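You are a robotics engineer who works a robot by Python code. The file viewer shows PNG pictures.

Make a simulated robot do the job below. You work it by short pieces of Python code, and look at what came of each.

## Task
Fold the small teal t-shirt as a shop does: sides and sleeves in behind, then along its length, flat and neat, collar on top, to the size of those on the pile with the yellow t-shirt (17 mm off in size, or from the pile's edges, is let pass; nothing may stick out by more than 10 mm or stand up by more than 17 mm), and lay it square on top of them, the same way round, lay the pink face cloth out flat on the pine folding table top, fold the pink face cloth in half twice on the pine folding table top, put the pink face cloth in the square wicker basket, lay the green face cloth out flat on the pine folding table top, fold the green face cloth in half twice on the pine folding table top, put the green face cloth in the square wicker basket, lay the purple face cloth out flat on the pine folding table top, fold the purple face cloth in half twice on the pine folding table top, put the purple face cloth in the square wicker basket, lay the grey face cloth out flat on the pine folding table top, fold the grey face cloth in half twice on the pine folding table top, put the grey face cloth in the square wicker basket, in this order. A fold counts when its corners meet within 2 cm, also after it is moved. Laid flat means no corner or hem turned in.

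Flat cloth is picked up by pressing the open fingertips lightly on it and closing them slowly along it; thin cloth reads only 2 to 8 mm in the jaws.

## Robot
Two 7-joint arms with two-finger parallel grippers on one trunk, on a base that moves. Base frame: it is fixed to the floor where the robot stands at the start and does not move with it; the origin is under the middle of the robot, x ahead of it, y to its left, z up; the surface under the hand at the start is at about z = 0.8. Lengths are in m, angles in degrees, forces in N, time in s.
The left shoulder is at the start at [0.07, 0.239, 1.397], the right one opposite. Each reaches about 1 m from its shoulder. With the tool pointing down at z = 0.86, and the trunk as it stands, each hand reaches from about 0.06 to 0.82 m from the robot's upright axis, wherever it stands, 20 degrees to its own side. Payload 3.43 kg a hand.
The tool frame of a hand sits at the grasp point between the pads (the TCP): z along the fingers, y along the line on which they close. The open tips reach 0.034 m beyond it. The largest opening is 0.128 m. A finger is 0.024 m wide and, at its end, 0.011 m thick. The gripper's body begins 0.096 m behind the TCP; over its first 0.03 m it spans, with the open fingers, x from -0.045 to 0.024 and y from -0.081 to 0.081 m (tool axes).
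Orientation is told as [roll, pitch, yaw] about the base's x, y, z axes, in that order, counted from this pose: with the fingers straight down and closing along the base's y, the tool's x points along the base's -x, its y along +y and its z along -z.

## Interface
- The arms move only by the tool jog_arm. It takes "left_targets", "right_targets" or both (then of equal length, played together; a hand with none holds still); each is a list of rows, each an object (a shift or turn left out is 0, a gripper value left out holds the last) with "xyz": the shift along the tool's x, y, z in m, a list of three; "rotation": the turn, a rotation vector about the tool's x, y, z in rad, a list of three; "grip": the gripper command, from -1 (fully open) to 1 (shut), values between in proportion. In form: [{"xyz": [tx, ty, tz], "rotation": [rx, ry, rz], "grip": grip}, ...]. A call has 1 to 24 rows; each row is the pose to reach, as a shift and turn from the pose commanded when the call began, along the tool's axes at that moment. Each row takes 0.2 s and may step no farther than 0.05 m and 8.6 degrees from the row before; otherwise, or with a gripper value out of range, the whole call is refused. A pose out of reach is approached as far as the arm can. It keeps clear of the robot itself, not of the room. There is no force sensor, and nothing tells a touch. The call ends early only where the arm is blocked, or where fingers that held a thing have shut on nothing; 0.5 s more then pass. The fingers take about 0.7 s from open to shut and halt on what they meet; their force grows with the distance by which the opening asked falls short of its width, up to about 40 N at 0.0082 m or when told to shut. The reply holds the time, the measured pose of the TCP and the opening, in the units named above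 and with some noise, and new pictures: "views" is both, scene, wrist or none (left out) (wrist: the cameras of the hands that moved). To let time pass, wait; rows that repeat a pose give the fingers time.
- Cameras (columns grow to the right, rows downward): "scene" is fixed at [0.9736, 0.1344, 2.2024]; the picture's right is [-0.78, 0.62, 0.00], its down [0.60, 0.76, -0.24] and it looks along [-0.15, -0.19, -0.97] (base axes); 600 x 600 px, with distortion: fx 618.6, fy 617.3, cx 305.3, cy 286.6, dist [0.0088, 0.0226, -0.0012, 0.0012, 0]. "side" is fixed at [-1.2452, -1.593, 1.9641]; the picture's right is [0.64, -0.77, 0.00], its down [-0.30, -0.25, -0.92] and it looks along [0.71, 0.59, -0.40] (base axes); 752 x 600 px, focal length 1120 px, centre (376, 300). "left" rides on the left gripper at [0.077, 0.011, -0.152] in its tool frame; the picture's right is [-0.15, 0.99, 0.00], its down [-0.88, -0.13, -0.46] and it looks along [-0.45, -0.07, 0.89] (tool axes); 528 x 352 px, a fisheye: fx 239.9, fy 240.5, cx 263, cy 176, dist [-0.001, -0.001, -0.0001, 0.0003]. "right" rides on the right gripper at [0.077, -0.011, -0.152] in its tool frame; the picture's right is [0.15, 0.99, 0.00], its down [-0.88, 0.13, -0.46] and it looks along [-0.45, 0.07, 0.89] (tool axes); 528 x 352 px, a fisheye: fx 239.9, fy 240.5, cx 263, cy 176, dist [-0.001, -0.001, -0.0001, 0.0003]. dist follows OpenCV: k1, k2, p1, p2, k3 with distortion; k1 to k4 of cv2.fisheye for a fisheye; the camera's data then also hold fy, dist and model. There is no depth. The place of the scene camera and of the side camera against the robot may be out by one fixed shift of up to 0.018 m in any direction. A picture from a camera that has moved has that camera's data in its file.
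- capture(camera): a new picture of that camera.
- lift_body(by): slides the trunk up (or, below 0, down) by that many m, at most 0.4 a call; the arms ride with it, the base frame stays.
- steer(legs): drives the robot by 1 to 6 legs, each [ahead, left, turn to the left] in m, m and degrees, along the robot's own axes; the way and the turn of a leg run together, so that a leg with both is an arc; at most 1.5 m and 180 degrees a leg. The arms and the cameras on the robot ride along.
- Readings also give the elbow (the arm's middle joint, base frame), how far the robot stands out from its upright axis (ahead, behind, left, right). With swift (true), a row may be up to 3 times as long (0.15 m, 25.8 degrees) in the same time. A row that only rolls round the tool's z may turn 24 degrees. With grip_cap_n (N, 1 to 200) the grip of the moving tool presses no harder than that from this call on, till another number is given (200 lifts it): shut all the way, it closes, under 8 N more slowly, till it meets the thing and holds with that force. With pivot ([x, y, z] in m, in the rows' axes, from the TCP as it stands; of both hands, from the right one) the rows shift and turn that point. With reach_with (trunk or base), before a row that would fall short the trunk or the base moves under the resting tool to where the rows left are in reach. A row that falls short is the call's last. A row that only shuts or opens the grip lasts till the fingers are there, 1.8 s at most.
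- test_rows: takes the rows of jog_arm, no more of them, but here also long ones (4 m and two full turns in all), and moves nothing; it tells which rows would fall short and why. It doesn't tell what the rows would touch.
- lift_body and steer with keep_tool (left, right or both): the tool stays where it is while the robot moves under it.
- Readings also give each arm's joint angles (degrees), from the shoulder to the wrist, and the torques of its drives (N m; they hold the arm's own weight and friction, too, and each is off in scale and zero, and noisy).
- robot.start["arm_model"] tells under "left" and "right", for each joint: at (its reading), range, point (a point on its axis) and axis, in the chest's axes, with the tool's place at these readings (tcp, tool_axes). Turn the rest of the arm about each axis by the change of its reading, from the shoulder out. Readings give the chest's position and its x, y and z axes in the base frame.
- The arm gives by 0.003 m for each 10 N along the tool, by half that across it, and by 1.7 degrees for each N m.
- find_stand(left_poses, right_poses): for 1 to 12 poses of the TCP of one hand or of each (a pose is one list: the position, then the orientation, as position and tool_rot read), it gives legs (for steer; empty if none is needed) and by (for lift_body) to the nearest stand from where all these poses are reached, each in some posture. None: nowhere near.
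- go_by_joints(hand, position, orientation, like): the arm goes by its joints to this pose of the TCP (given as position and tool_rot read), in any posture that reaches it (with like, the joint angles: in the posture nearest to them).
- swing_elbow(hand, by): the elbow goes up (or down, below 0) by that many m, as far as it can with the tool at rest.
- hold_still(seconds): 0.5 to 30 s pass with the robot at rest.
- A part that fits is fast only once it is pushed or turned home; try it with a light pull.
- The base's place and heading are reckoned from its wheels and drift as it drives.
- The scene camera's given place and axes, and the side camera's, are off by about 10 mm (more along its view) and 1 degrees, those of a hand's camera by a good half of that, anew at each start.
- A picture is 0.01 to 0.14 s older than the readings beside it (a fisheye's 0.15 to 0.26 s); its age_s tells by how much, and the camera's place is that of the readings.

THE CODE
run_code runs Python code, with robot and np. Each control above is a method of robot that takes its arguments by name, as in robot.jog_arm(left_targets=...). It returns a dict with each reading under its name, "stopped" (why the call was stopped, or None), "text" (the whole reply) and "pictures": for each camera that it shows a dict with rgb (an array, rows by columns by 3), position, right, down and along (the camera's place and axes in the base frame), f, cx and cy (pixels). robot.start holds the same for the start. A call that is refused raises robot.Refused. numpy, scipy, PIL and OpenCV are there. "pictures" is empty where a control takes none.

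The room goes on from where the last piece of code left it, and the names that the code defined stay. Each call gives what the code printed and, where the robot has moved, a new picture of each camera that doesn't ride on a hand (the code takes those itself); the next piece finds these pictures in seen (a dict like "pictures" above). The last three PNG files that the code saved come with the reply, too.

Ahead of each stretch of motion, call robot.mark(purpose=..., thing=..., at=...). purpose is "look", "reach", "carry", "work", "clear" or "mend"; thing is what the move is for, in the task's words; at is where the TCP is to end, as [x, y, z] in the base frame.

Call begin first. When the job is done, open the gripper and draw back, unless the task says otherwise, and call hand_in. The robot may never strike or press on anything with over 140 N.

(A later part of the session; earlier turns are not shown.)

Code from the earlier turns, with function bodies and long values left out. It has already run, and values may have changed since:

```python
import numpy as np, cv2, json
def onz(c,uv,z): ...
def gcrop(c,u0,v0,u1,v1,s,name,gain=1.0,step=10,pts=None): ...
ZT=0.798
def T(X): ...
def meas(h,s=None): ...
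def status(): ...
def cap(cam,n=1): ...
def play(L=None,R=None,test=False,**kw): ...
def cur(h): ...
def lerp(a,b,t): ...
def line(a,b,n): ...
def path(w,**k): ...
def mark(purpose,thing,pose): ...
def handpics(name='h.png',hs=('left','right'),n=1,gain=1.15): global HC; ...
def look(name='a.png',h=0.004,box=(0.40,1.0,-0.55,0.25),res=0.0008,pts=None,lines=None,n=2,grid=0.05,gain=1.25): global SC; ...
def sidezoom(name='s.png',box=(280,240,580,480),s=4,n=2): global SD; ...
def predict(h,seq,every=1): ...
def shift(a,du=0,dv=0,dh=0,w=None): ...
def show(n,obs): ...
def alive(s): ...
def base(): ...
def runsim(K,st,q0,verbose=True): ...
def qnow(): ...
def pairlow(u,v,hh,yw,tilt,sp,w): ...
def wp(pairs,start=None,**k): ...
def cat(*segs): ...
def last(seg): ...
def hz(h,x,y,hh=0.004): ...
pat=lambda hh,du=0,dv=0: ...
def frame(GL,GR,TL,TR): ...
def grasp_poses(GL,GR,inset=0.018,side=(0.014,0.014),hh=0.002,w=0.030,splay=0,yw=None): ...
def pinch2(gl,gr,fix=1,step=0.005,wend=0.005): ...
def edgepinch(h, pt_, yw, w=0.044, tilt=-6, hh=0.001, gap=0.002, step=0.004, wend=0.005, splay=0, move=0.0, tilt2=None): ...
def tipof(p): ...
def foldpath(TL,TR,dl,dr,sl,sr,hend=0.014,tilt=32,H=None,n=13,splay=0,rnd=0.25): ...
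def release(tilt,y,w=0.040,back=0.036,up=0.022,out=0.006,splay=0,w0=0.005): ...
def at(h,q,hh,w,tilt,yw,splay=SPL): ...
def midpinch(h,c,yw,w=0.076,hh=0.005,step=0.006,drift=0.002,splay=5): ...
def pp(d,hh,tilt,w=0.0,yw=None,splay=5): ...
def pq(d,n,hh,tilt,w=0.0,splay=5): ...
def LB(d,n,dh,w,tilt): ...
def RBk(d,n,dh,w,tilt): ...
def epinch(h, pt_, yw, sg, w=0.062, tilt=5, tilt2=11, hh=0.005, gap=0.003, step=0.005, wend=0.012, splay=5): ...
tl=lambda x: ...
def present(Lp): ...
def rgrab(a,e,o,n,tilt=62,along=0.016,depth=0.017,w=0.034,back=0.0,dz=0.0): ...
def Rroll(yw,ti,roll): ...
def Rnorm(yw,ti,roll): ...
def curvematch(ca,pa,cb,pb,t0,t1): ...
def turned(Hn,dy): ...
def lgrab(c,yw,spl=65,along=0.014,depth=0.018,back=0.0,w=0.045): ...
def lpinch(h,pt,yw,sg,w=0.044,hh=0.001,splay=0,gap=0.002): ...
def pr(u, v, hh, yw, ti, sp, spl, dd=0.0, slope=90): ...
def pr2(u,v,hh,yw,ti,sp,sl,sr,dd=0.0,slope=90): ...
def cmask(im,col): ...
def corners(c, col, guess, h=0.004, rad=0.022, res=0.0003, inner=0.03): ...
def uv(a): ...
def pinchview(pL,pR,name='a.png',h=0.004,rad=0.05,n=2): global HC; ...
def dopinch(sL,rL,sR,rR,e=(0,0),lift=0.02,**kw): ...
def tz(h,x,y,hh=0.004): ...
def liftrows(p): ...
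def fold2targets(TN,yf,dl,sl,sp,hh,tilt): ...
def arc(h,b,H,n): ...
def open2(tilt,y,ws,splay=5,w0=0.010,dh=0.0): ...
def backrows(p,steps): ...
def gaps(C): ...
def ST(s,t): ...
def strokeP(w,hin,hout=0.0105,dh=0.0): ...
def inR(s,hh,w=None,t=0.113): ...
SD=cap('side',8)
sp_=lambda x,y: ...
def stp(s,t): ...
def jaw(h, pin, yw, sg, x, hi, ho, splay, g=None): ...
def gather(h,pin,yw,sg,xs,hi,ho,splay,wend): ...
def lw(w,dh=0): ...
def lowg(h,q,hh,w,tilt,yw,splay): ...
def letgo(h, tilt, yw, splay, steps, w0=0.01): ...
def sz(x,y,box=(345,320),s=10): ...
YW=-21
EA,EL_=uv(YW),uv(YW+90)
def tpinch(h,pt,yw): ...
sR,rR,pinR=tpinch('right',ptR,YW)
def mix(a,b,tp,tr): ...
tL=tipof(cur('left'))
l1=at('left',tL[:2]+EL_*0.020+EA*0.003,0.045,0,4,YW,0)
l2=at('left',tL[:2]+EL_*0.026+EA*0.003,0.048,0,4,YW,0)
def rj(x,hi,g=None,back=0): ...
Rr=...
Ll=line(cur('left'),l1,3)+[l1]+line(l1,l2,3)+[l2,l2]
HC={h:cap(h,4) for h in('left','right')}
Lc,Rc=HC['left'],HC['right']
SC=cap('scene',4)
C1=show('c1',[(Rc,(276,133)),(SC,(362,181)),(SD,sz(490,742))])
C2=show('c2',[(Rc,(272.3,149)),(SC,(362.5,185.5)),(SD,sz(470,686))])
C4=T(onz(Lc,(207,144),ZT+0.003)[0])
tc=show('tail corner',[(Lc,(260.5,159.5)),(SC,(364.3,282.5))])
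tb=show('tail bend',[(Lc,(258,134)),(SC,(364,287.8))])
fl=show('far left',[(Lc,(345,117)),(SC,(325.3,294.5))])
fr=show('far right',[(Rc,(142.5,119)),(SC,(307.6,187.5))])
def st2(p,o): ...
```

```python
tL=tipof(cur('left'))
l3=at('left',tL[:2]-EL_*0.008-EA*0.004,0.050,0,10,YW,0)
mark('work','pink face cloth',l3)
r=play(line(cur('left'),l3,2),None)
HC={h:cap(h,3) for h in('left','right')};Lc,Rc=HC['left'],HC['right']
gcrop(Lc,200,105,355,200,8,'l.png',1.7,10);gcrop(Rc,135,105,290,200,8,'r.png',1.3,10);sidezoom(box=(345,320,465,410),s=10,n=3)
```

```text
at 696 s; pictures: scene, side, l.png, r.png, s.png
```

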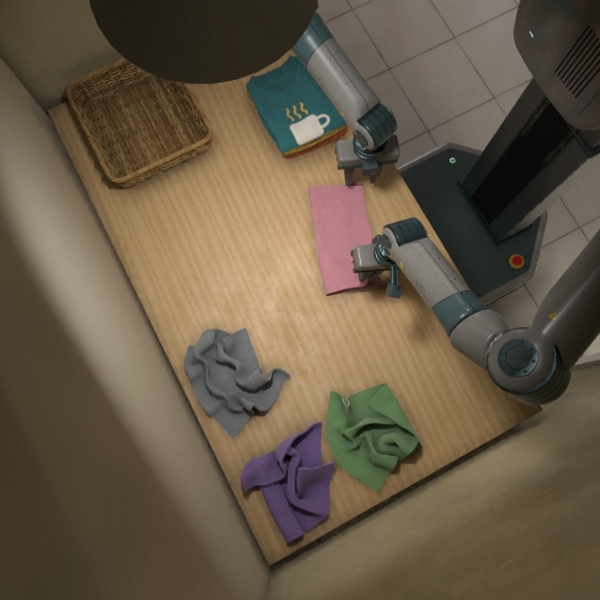

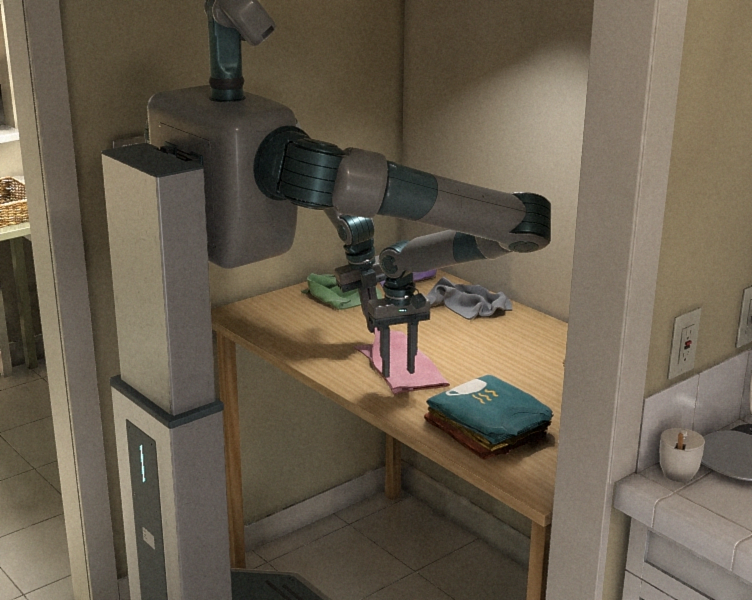

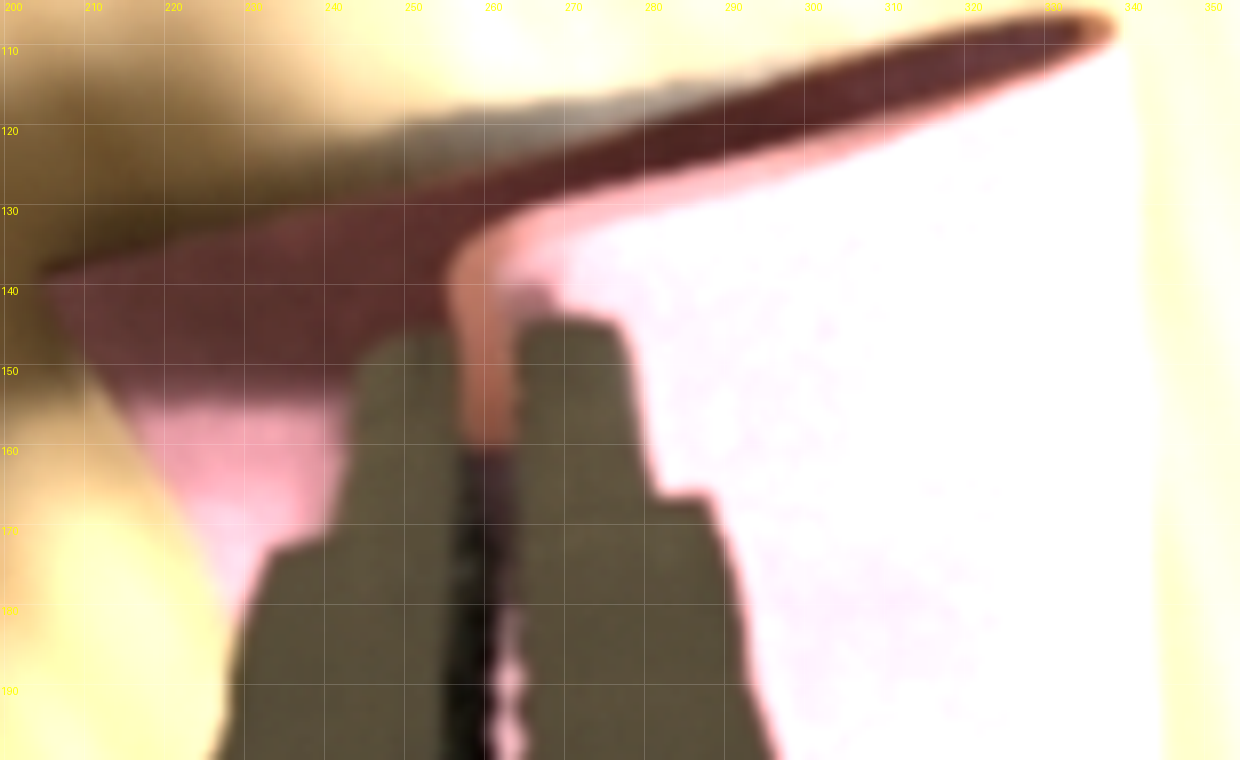

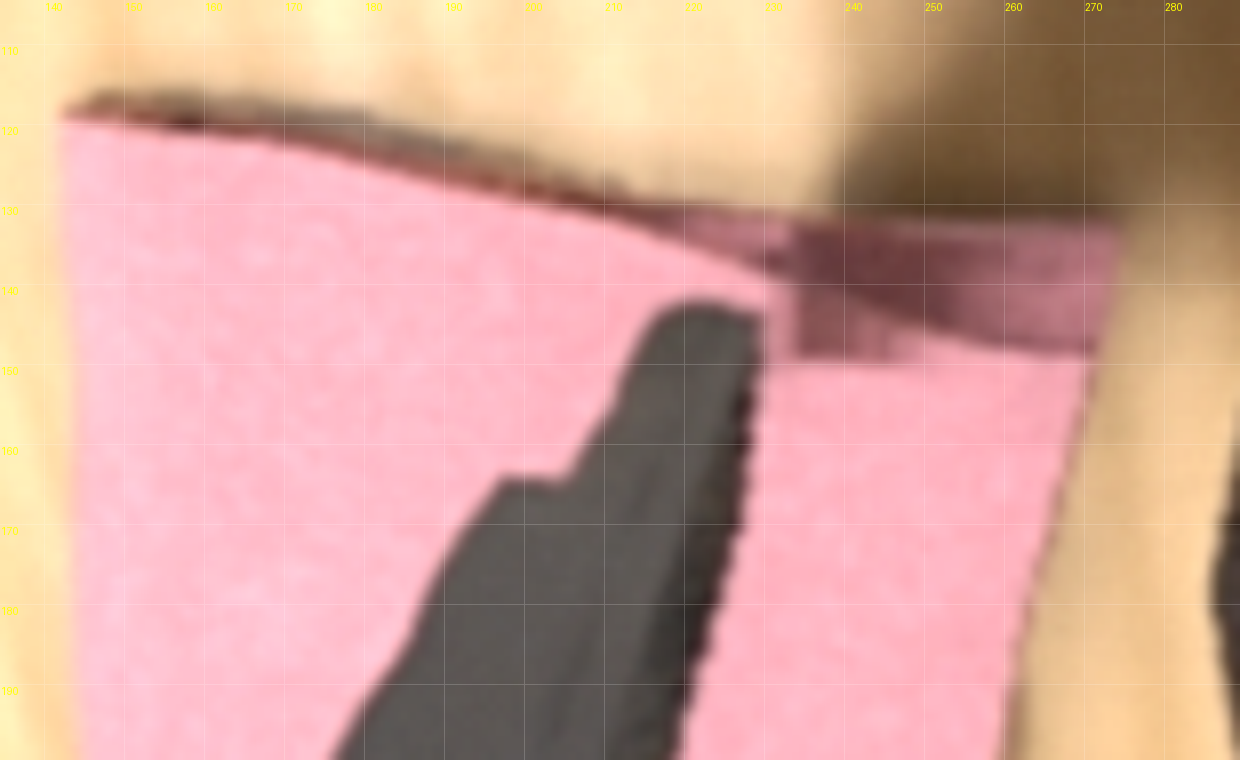

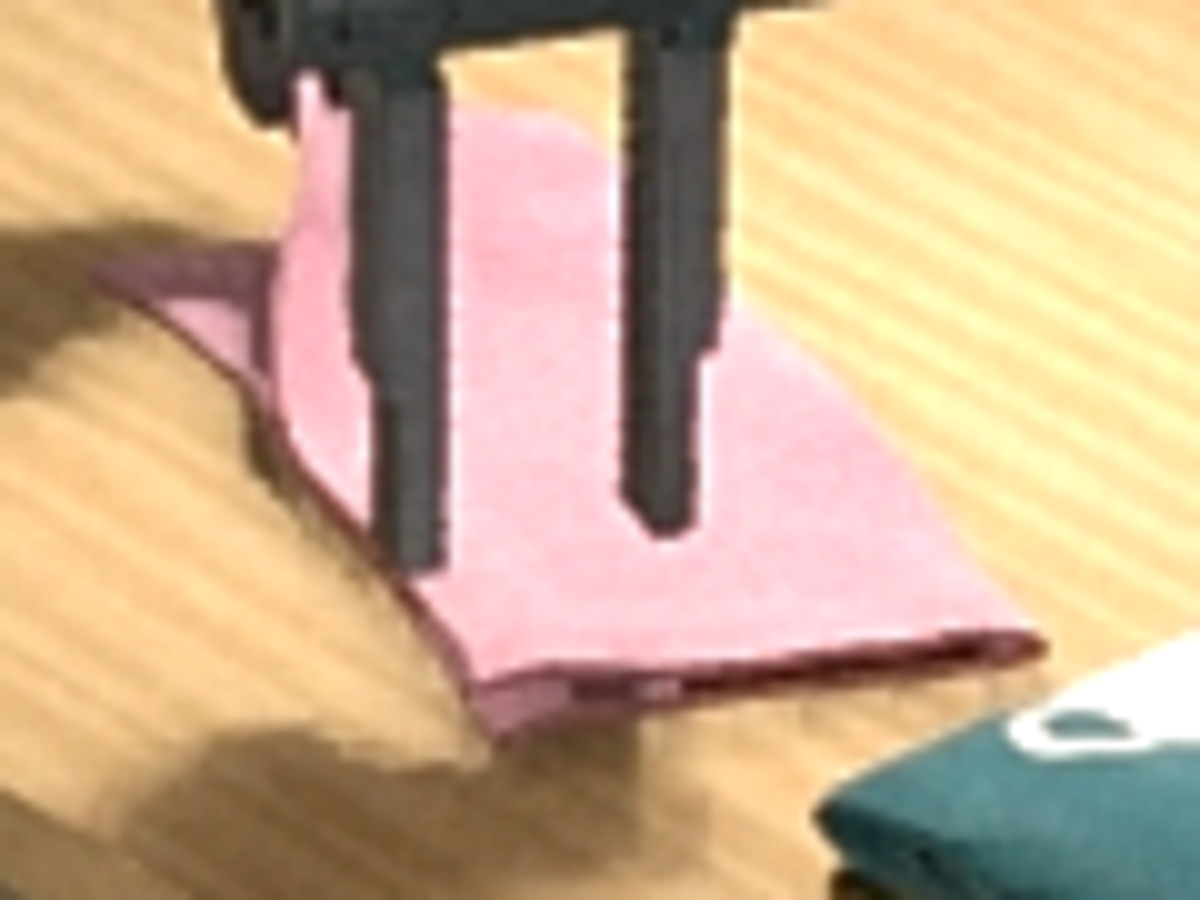

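```python
C4=T(onz(Lc,(204,138.5),ZT+0.003)[0]);print(C4)
l4=at('left',C4[:2]-EL_*0.0055+EA*0.028,0.014,0,22,YW,0)
m=shift(lerp(cur('left'),l4,0.55),*(EL_*0.002-EA*0.002),0.004)
L=path([cur('left'),m,l4],step=0.012,ang=4)
predict('left',L)
mark('work','pink face cloth',l4)
r=play(L,None)
HC={h:cap(h,3) for h in('left','right')};Lc,Rc=HC['left'],HC['right']
gcrop(Lc,200,85,365,200,8,'l.png',1.7,10);SC=cap('scene',4);gcrop(SC,300,175,400,305,9,'a.png',1.6,10);sidezoom(box=(345,320,465,410),s=10,n=3)
```

```text
[0.60439934 0.10776497 0.003     ]
left elbow v range 0.39 0.42 h min 0.44 end [0.55 0.42 0.44] q [67, 32, -120, 115, 25, -60, -1] res 0.0001
at 698 s; pictures: scene, side, l.png, a.png, s.png
```

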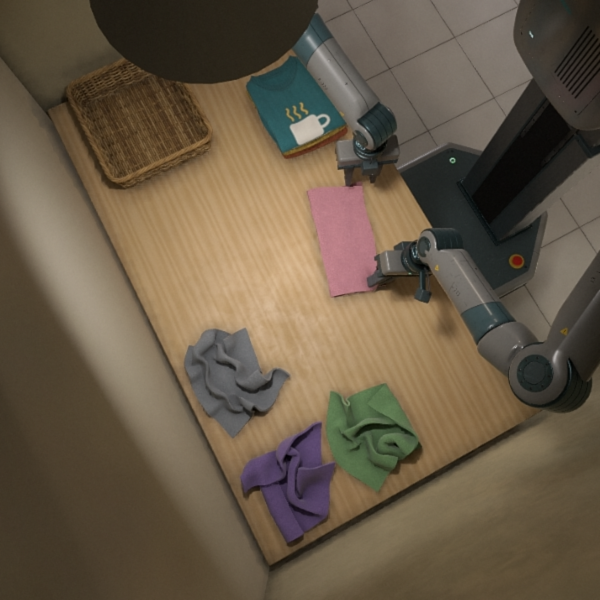

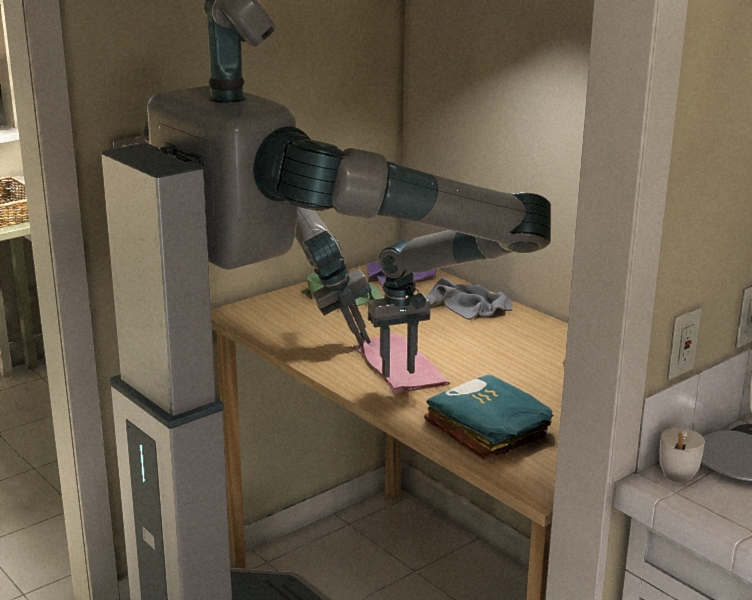

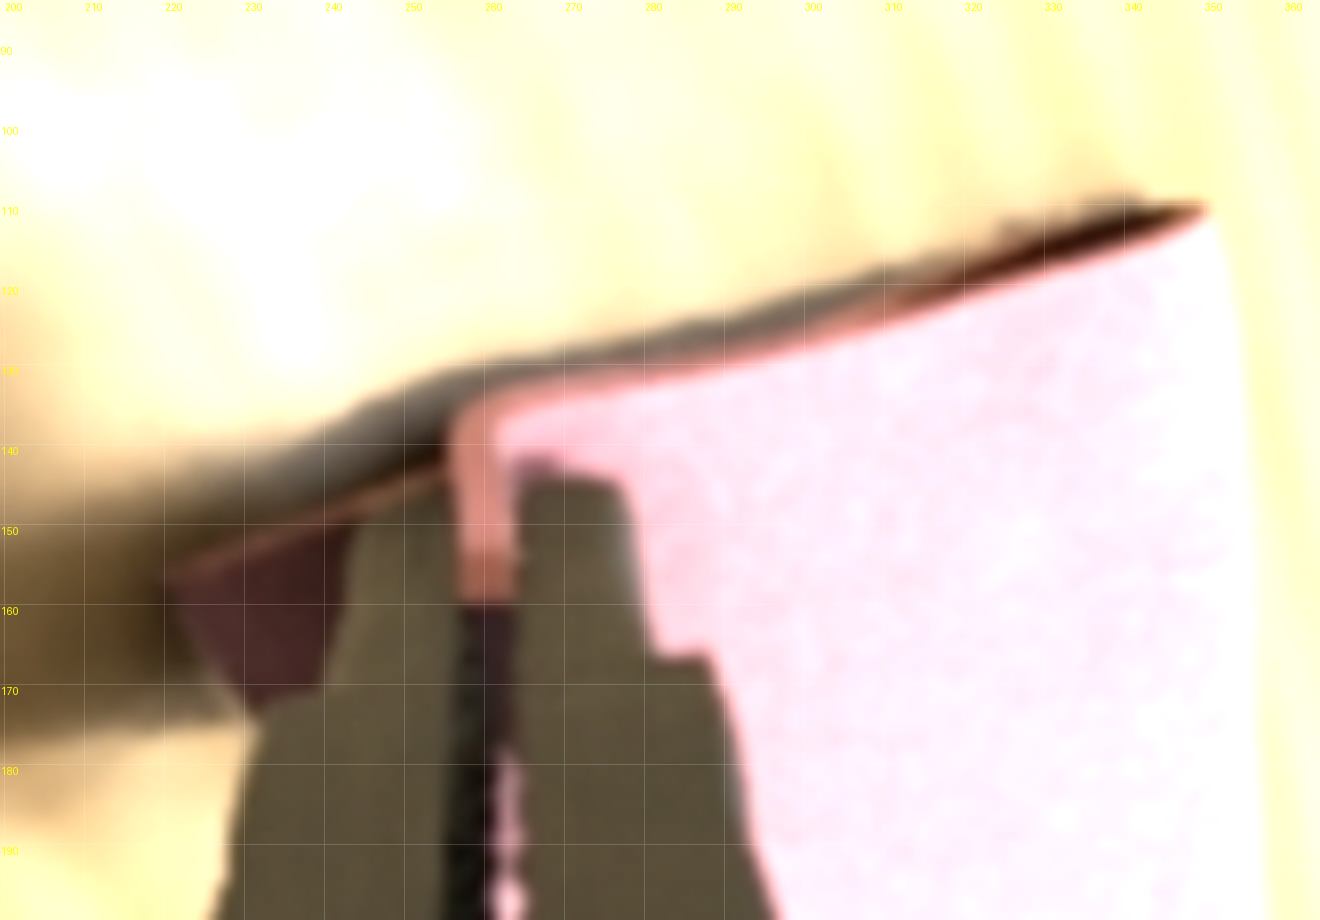

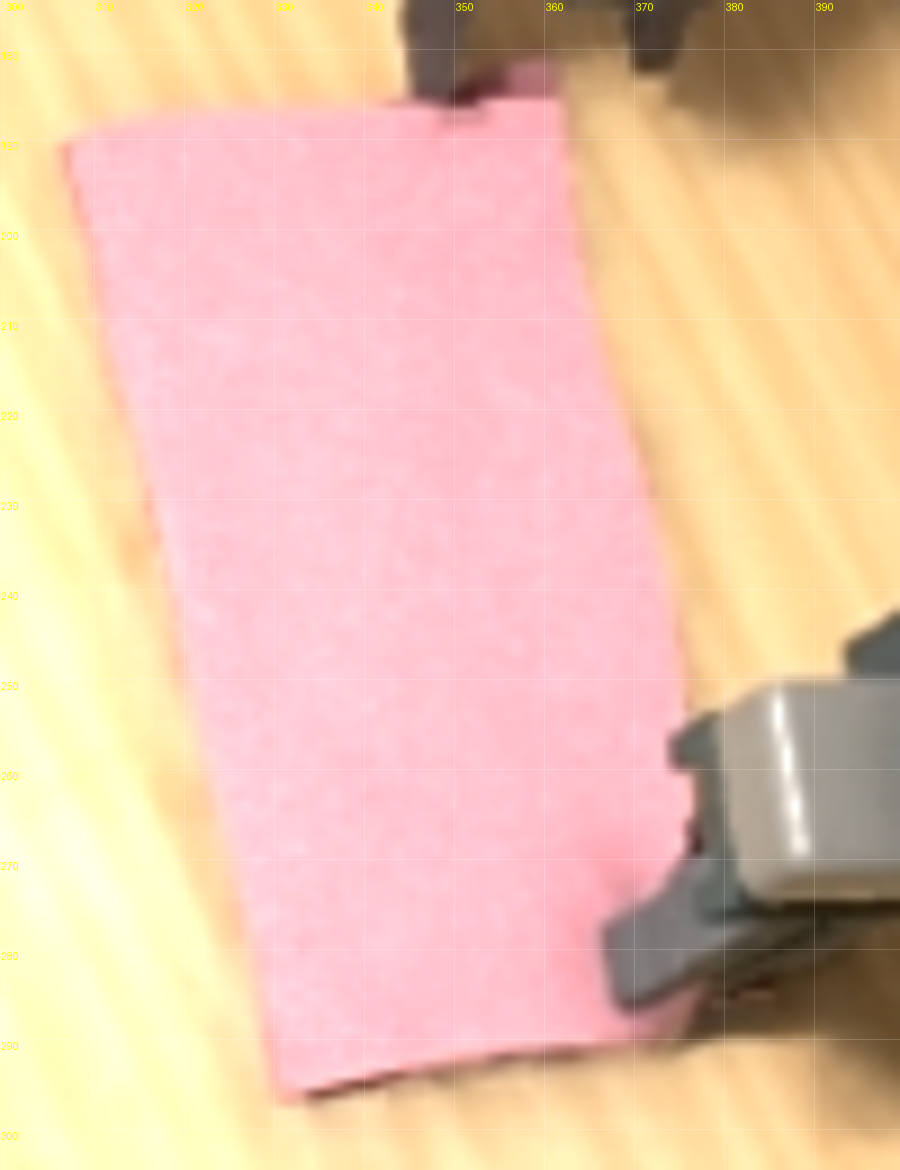

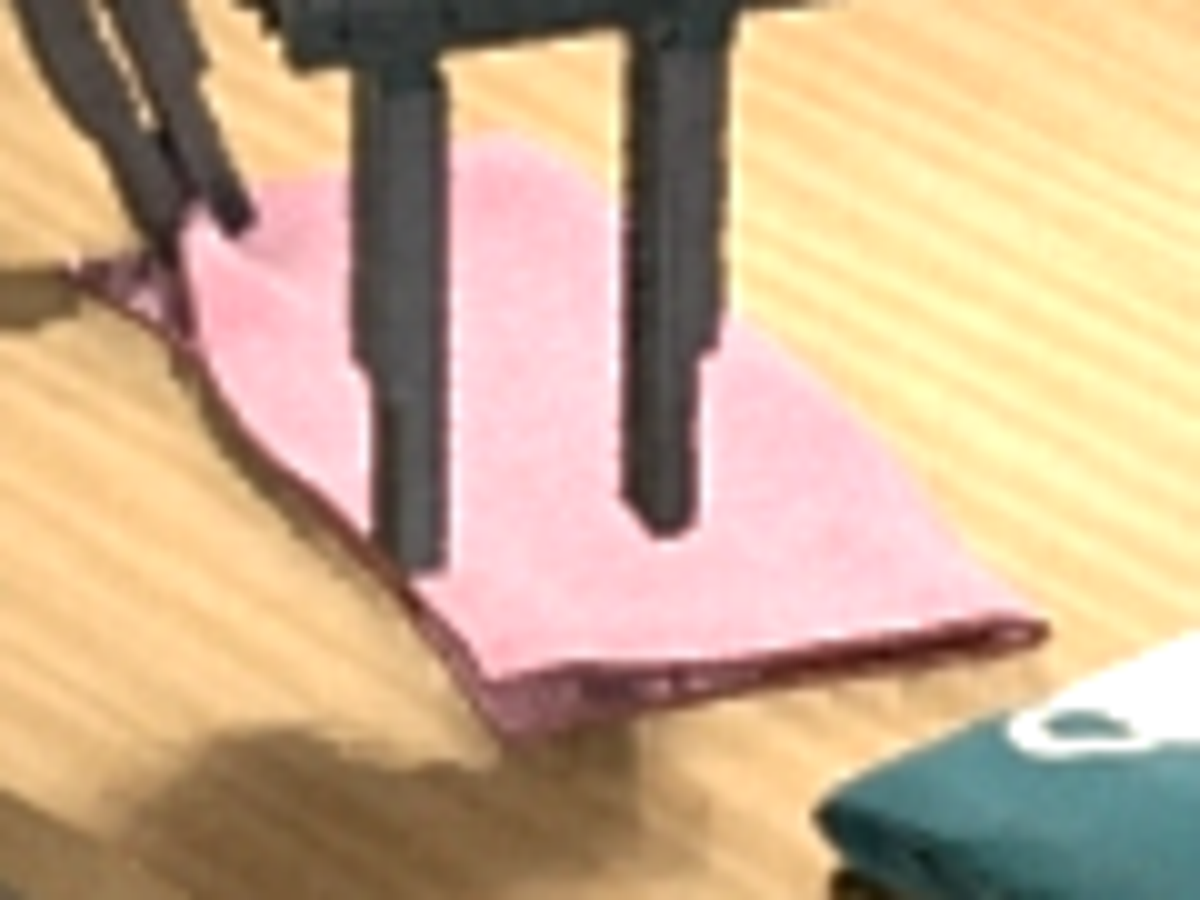

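```python
C4=show('c4',[(Lc,(219.5,156.5)),(SD,sz(68,272))]);print(T(onz(Lc,(219.5,156.5),ZT+0.004)[0]))
fl=show('far left',[(Lc,(350.5,110)),(SC,(330.3,296.5))])
tb=T(onz(Lc,(258,135),ZT+0.010)[0]);tb2=T(onz(Lc,(290,129),ZT+0.008)[0]);bb=T(onz(Lc,(254,142.5),ZT+0.004)[0])
C4b=T(onz(Lc,(219.5,156.5),ZT+0.004)[0])
print('tip-c4',st2(tipof(cur('left')),C4b),'tb',st2(tb,C4b),st2(tb2,C4b),'B edge',st2(bb,C4b),'fl',st2(fl,C4b))
gcrop(Rc,135,105,290,200,8,'r.png',1.3,10)
```

```text
c4 [0.6009 0.1119 0.0023] [0.0005 0.0005]
[0.6004521  0.11284416 0.004     ]
far left [0.7277 0.0766 0.0084] [0.0004 0.0004]
tip-c4 [-0.0088  0.0335] tb [0.0106 0.0333] [0.0078 0.0632] B edge [0.0032 0.0307] fl [0.0118 0.1318]
at 698 s; pictures: r.png
```

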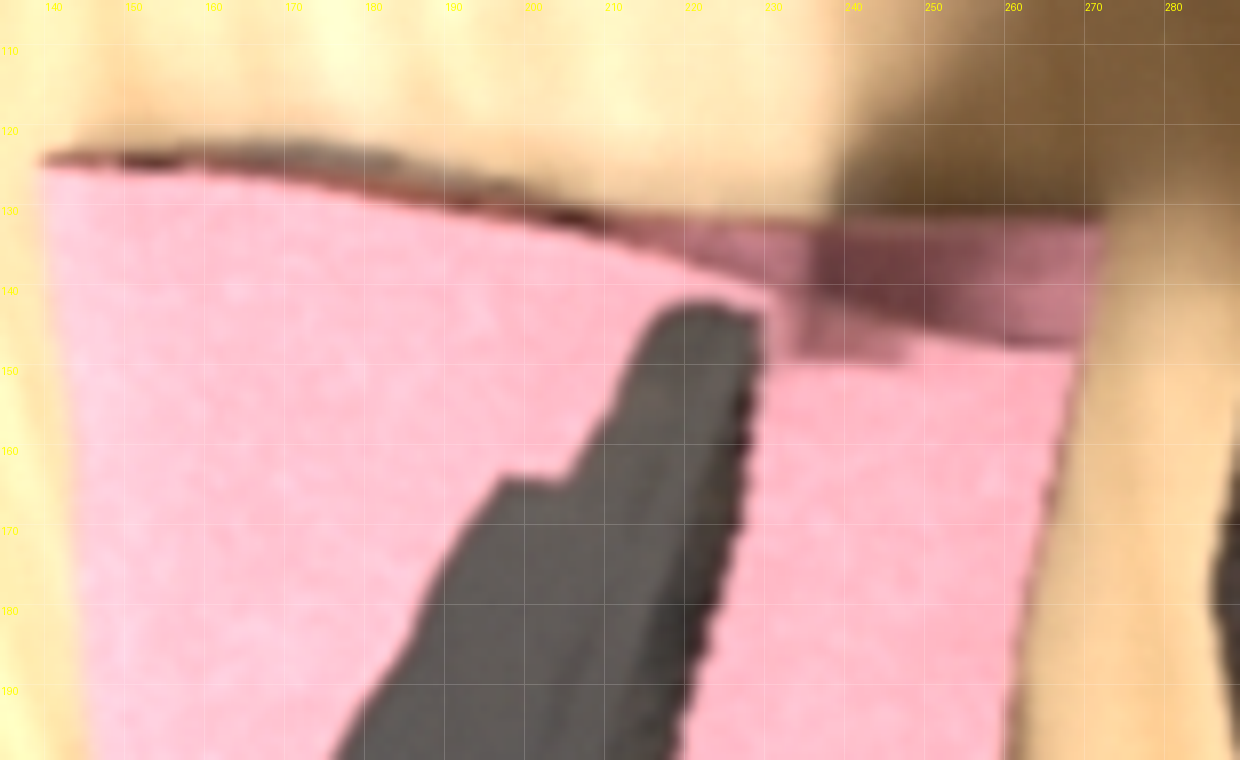

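```python
st=[(0,0.0,0.016,22),(0,0.001,0.030,22),(0.001,0.002,0.040,22),(0.006,0.002,0.040,22),(0.020,0.006,0.040,21),(0.034,0.018,0.042,18),(0.038,0.042,0.046,14)]
Lrel=letgo('left',22,YW,0,st,w0=0.005)
C1=T(onz(Rc,(273,131.5),ZT+0.004)[0]);fr=T(onz(Rc,(139,124.5),ZT+0.007)[0]);print(C1,fr)
Y2=72.5;E2=uv(Y2);T2=uv(Y2-90)
pA=C1[:2]+T2*0.018;pB=C1[:2]+T2*0.110+E2*0.000
sL,gL,shL,pinL=epinch('left',pA,Y2,-1,w=0.058,splay=5);sR,gR,shR,pinR=epinch('right',pB,Y2,-1,w=0.058,splay=5)
hL,hR=shift(sL,dh=0.045),shift(sR,dh=0.045)
midL=shift(mix(Lrel[-1],hL,0.5,0.55),0,0,0.03);midR=shift(mix(cur('right'),hR,0.75,0.55),0.01,0,0.015)
L,R=wp([(midL,midR),(shift(hL,dh=0.015),shift(hR,dh=0.01)),(hL,hR)],start=(Lrel[-1],cur('right')),step=0.04,ang=7.8)
print(len(L));runsim([(str(i),(L[i],R[i])) for i in list(range(0,len(L),2))+[-1]],base(),qnow())
mark('clear','pink face cloth',Lrel[-1]);r=play(Lrel,None)
mark('reach','pink face cloth',sL);r=play(L,R)
status();handpics(n=2);sidezoom(box=(345,320,465,410),s=10,n=3);look('a.png',0.006,(0.45,0.80,-0.28,0.18),0.0004)
```

```text
[ 0.52191904 -0.14113558  0.004     ] [ 0.65033292 -0.18149574  0.007     ]
14
0      | l el [0.57 0.41 0.48] q [74, 31, -119, 119, 42, -64, -2]  | r el [ 0.58 -0.43  0.48] q [75, 26, -122, 118, 57, -64, 30]  gap 0.150
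2      | l el [0.57 0.39 0.46] q [70, 27, -114, 119, 43, -72, 12]  | r el [ 0.59 -0.43  0.5 ] q [78, 26, -124, 115, 60, -59, 13]  gap 0.120
4      | l el [0.58 0.36 0.43] q [67, 23, -109, 118, 45, -79, 27]  | r el [ 0.59 -0.43  0.52] q [82, 26, -127, 113, 63, -54, -5]  gap 0.094
6      | l el [0.58 0.32 0.41] q [64, 19, -105, 116, 47, -85, 41]  | r el [ 0.6  -0.43  0.54] q [84, 26, -130, 110, 67, -49, -23]  gap 0.072
8      | l el [0.57 0.28 0.39] q [61, 14, -101, 112, 48, -90, 54]  | r el [ 0.6  -0.42  0.55] q [86, 25, -132, 107, 72, -45, -41]  gap 0.053
10     | l el [0.56 0.25 0.36] q [57, 8, -97, 107, 48, -93, 67]  | r el [ 0.6  -0.42  0.56] q [87, 24, -134, 106, 75, -42, -59]  gap 0.037
12     | l el [0.55 0.21 0.34] q [53, 3, -94, 101, 47, -96, 79]  | r el [ 0.61 -0.41  0.56] q [88, 23, -136, 104, 79, -40, -77]  gap 0.030
-1     | l el [0.54 0.2  0.33] q [51, 2, -94, 99, 45, -95, 80]  | r el [ 0.61 -0.41  0.56] q [87, 23, -136, 102, 80, -39, -80]  gap 0.031
left tcp [ 0.543  -0.1232  0.0806] err [-0.3  0.4 -0.6] ori [-18.1   3.4  -6.5] w 0.0586 elbow [0.54 0.2  0.33] q [52, 3, -95, 101, 45, -96, 81]
right tcp [ 0.6371 -0.1532  0.0808] err [ 0.4 -0.2 -0.4] ori [162.7   6.1   3.2] w 0.0568 elbow [ 0.59 -0.44  0.52] q [81, 28, -125, 104, 75, -49, -81]
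t 704.0 stopped None chest z 1.3959
at 704 s; pictures: scene, side, h.png, s.png, a.png
```

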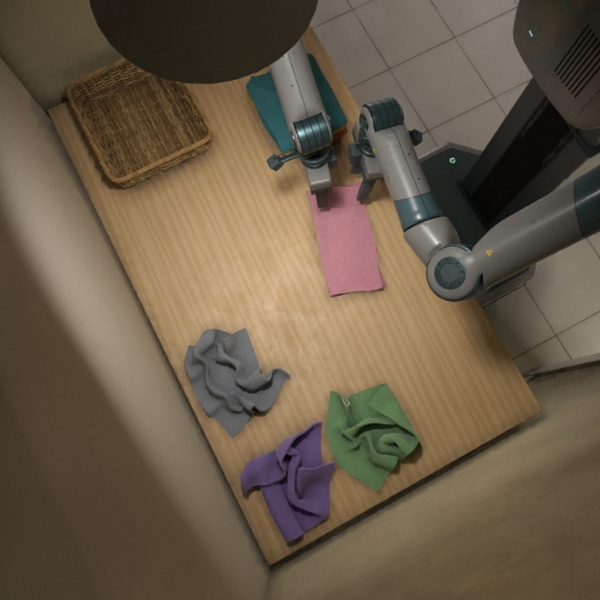

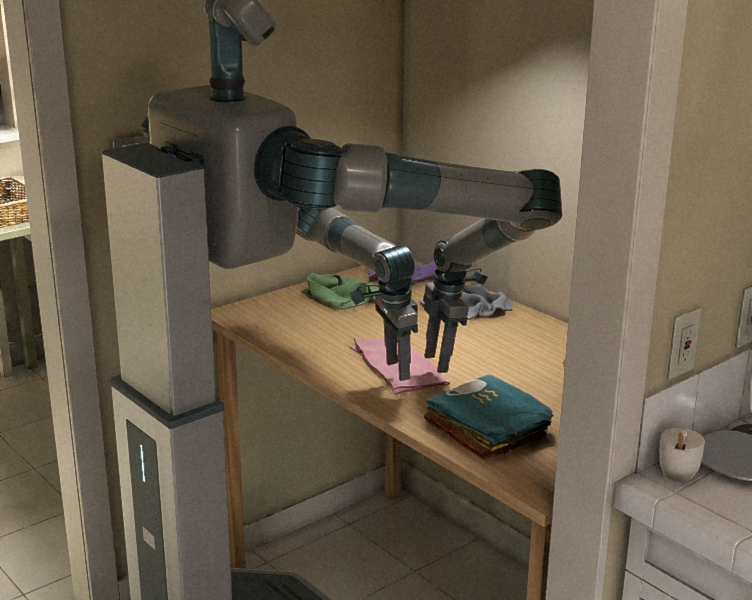

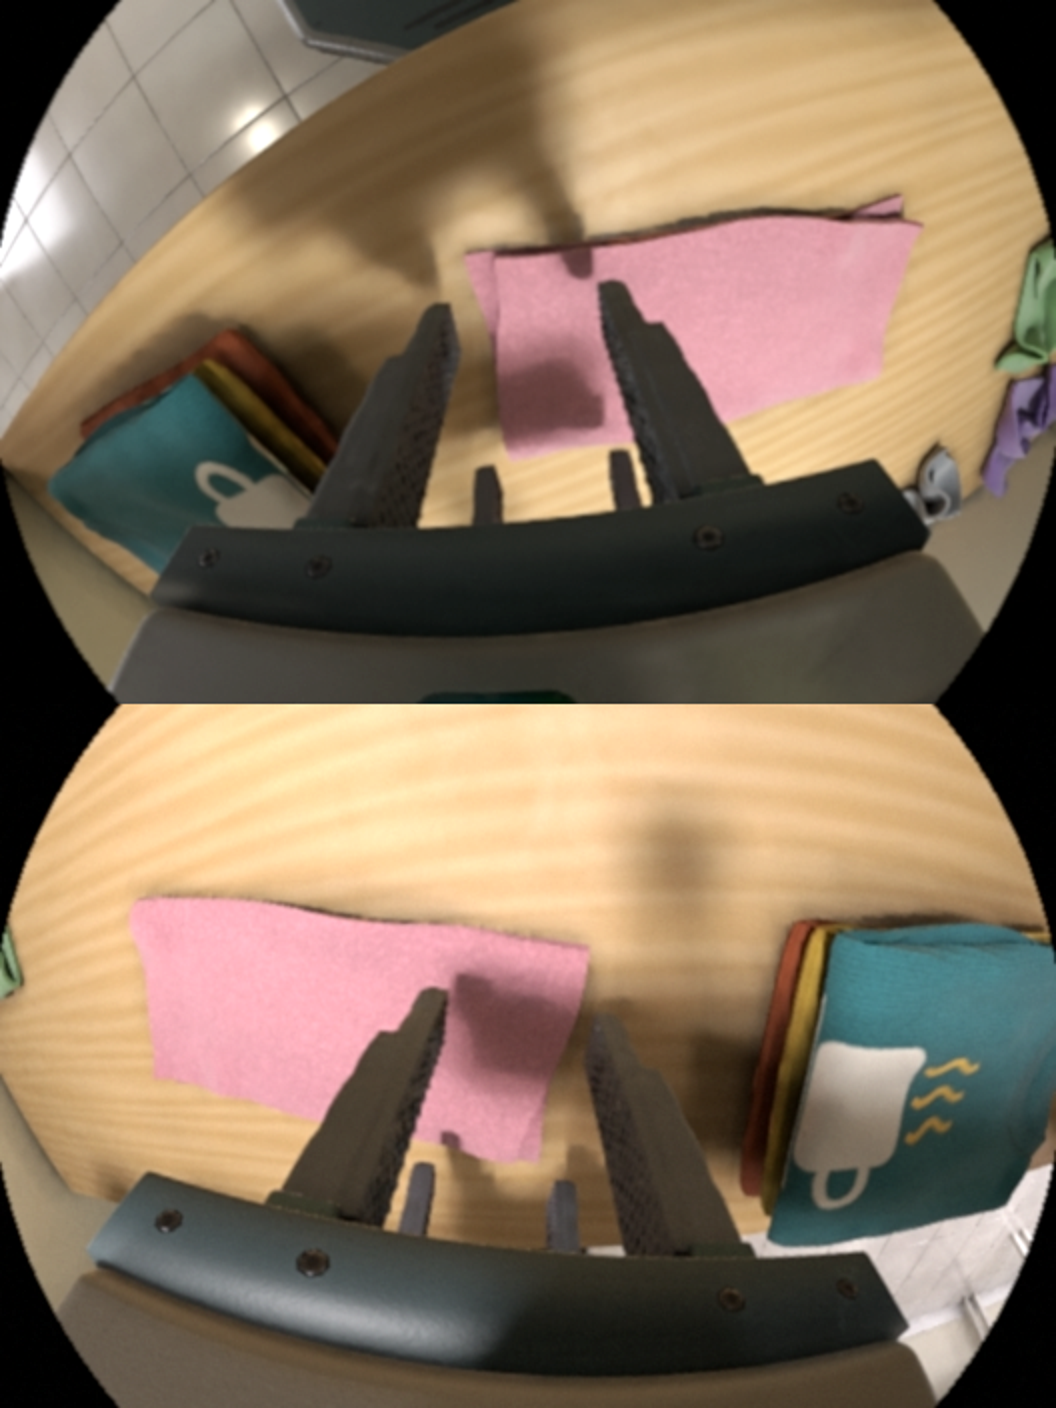

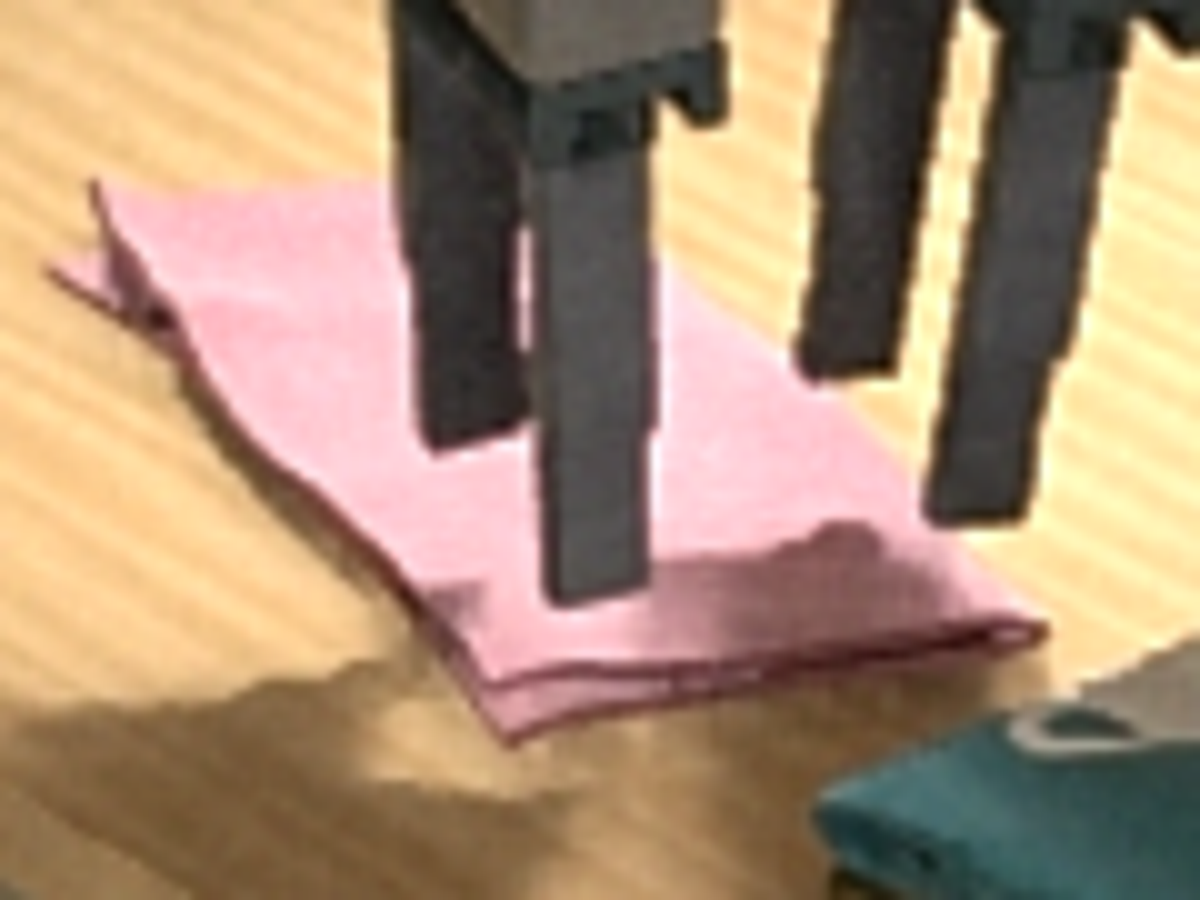

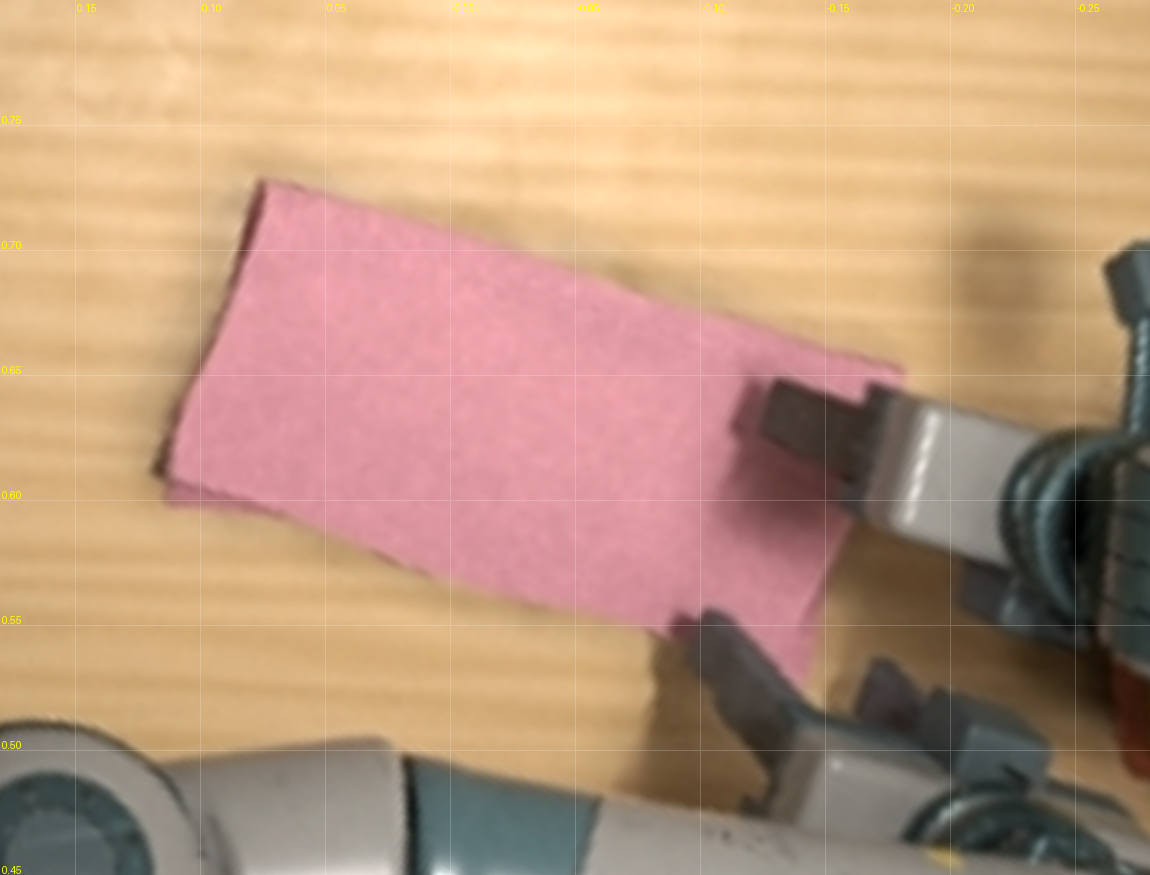

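```python
HC={h:cap(h,4) for h in('left','right')};Lc,Rc=HC['left'],HC['right']
gcrop(Lc,400,85,480,200,8,'l.png',1.3,10)
C4=show('c4',[(Lc,(450,97.8)),(SD,sz(46,268))]);C3=show('c3',[(Lc,(461,112)),(SD,sz(93,178)),(Rc,(77,187))])
print(T(onz(Lc,(450,97.8),ZT+0.003)[0]))
pinchview([pA,pinL,C1[:2]],[pB,pinR,fr[:2]],h=0.005)
```

```text
c4 [ 0.6053  0.1232 -0.0023] [0.0013 0.0013]
c3 [0.6132 0.115  0.0226] [0.0016 0.001  0.0017]
[0.60250773 0.11682308 0.003     ]
at 704 s; pictures: l.png, a.png
```

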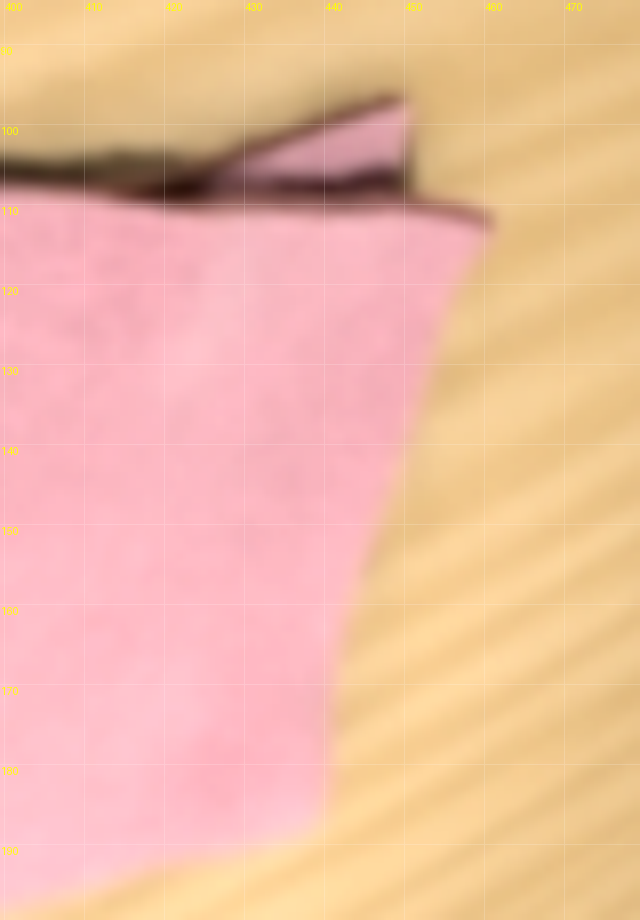

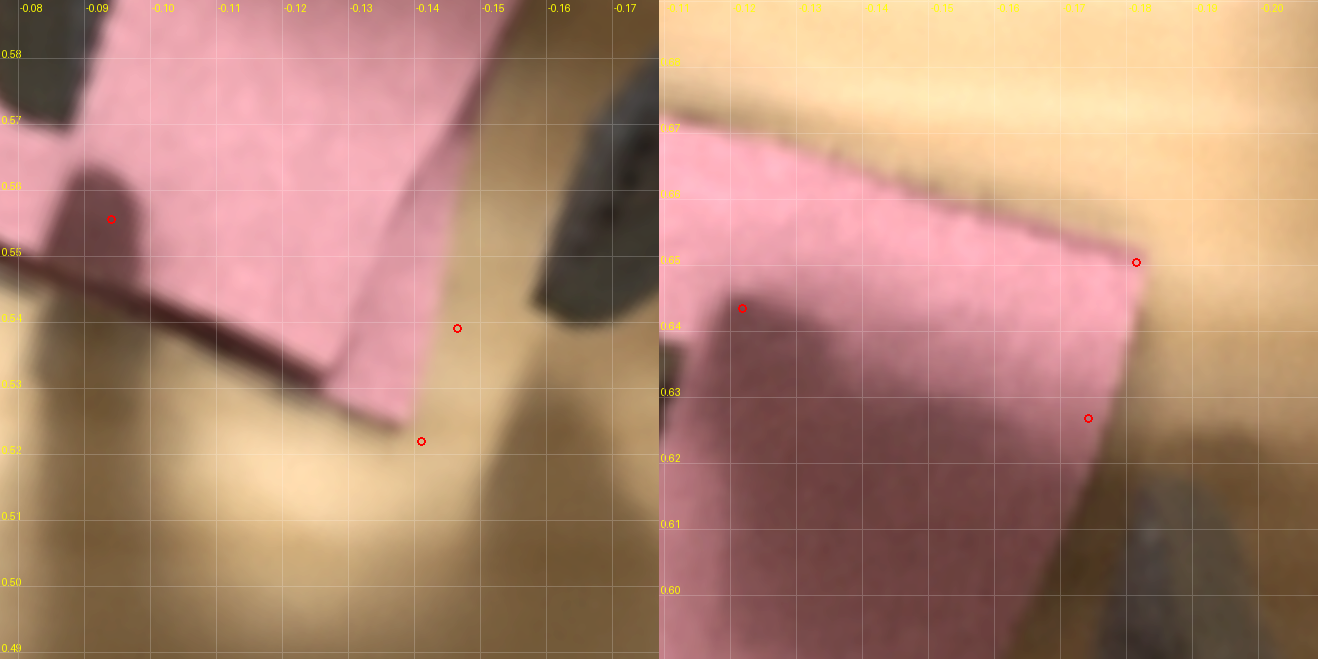

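```python
pA2=pA+E2*0.002+T2*0.003;pB2=pB-E2*0.003
sL,gL,shL,pinL=epinch('left',pA2,Y2,-1,w=0.058,splay=5.5);sR,gR,shR,pinR=epinch('right',pB2,Y2,-1,w=0.058,splay=5.5)
mark('reach','pink face cloth',shL[-1])
r=dopinch(sL,gL+shL,sR,gR+shR,e=E2*0.006,lift=0.022,grip_cap_n=9)
status();handpics(n=2);sidezoom(box=(345,320,465,410),s=10,n=3)
```

```text
STOPPED time_s: 708.4
left_position: [0.523, -0.2002, 0.8571]
left_tool_rot: [11.2, -5.5, -28.7]
left_width: 0.0139
left_joint angles: [51.6, 2.8, -97.6, 98.0, 43.2, -97.4, 80.5]
left_joint torques: [27.59, -7.94, 8.59, 1.46, 0.12, -0.25, 0.06]
left_elbow: [0.563, 0.097, 1.126]
right_position: [0.6047, -0.2498, 0.8568]
right_tool_rot: [-11.1, -5.6, 153.5]
right_width: 0.0154
right_joint angles: [77.5, 28.1, -123.4, 100.5, 73.4, -43.1, -83.7]
right_joint torques: [24.99, 1.89, 7.81, 2.67, 0.0, 0.33, 0.13]
right_elbow: [0.491, -0.545, 1.294]
left joints allow a turn about the tool's z of: [150.0, -130.0]
right joints allow a turn about the tool's z of: [170.0, -90.0]
trunk travel left (down, up): [-0.876, 0.064]
robot x, y, heading: [0.1216, -0.0557, -10.0]
stands out: [0.61, 0.3, 0.31, 0.5]
chest position: [0.1299, -0.0578, 1.3957]
chest axes: [[0.9842, -0.1771, -0.004], [0.1771, 0.9842, 0.0009], [0.0038, -0.0016, 1.0]]
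stopped in row 18 (left hand): the held thing left the tool; the commanded pose is now the measured one
w 0.0139 0.0154 stopped in row 18 (left hand): the held thing left the tool; the commanded pose is now the measured one
left tcp [ 0.5548 -0.0973  0.0591] err [0. 0. 0.] ori [-18.8   8.9  -8.8] w 0.0139 elbow [0.54 0.2  0.33] q [52, 3, -98, 98, 43, -97, 80]
right tcp [ 0.6439 -0.1319  0.0588] err [0. 0. 0.] ori [163.2  12.2   2.2] w 0.0154 elbow [ 0.58 -0.44  0.5 ] q [78, 28, -123, 100, 73, -43, -84]
t 708.4 stopped stopped in row 18 (left hand): the held thing left the tool; the commanded pose is now the measured one chest z 1.3957
at 708 s; pictures: scene, side, h.png, s.png
```

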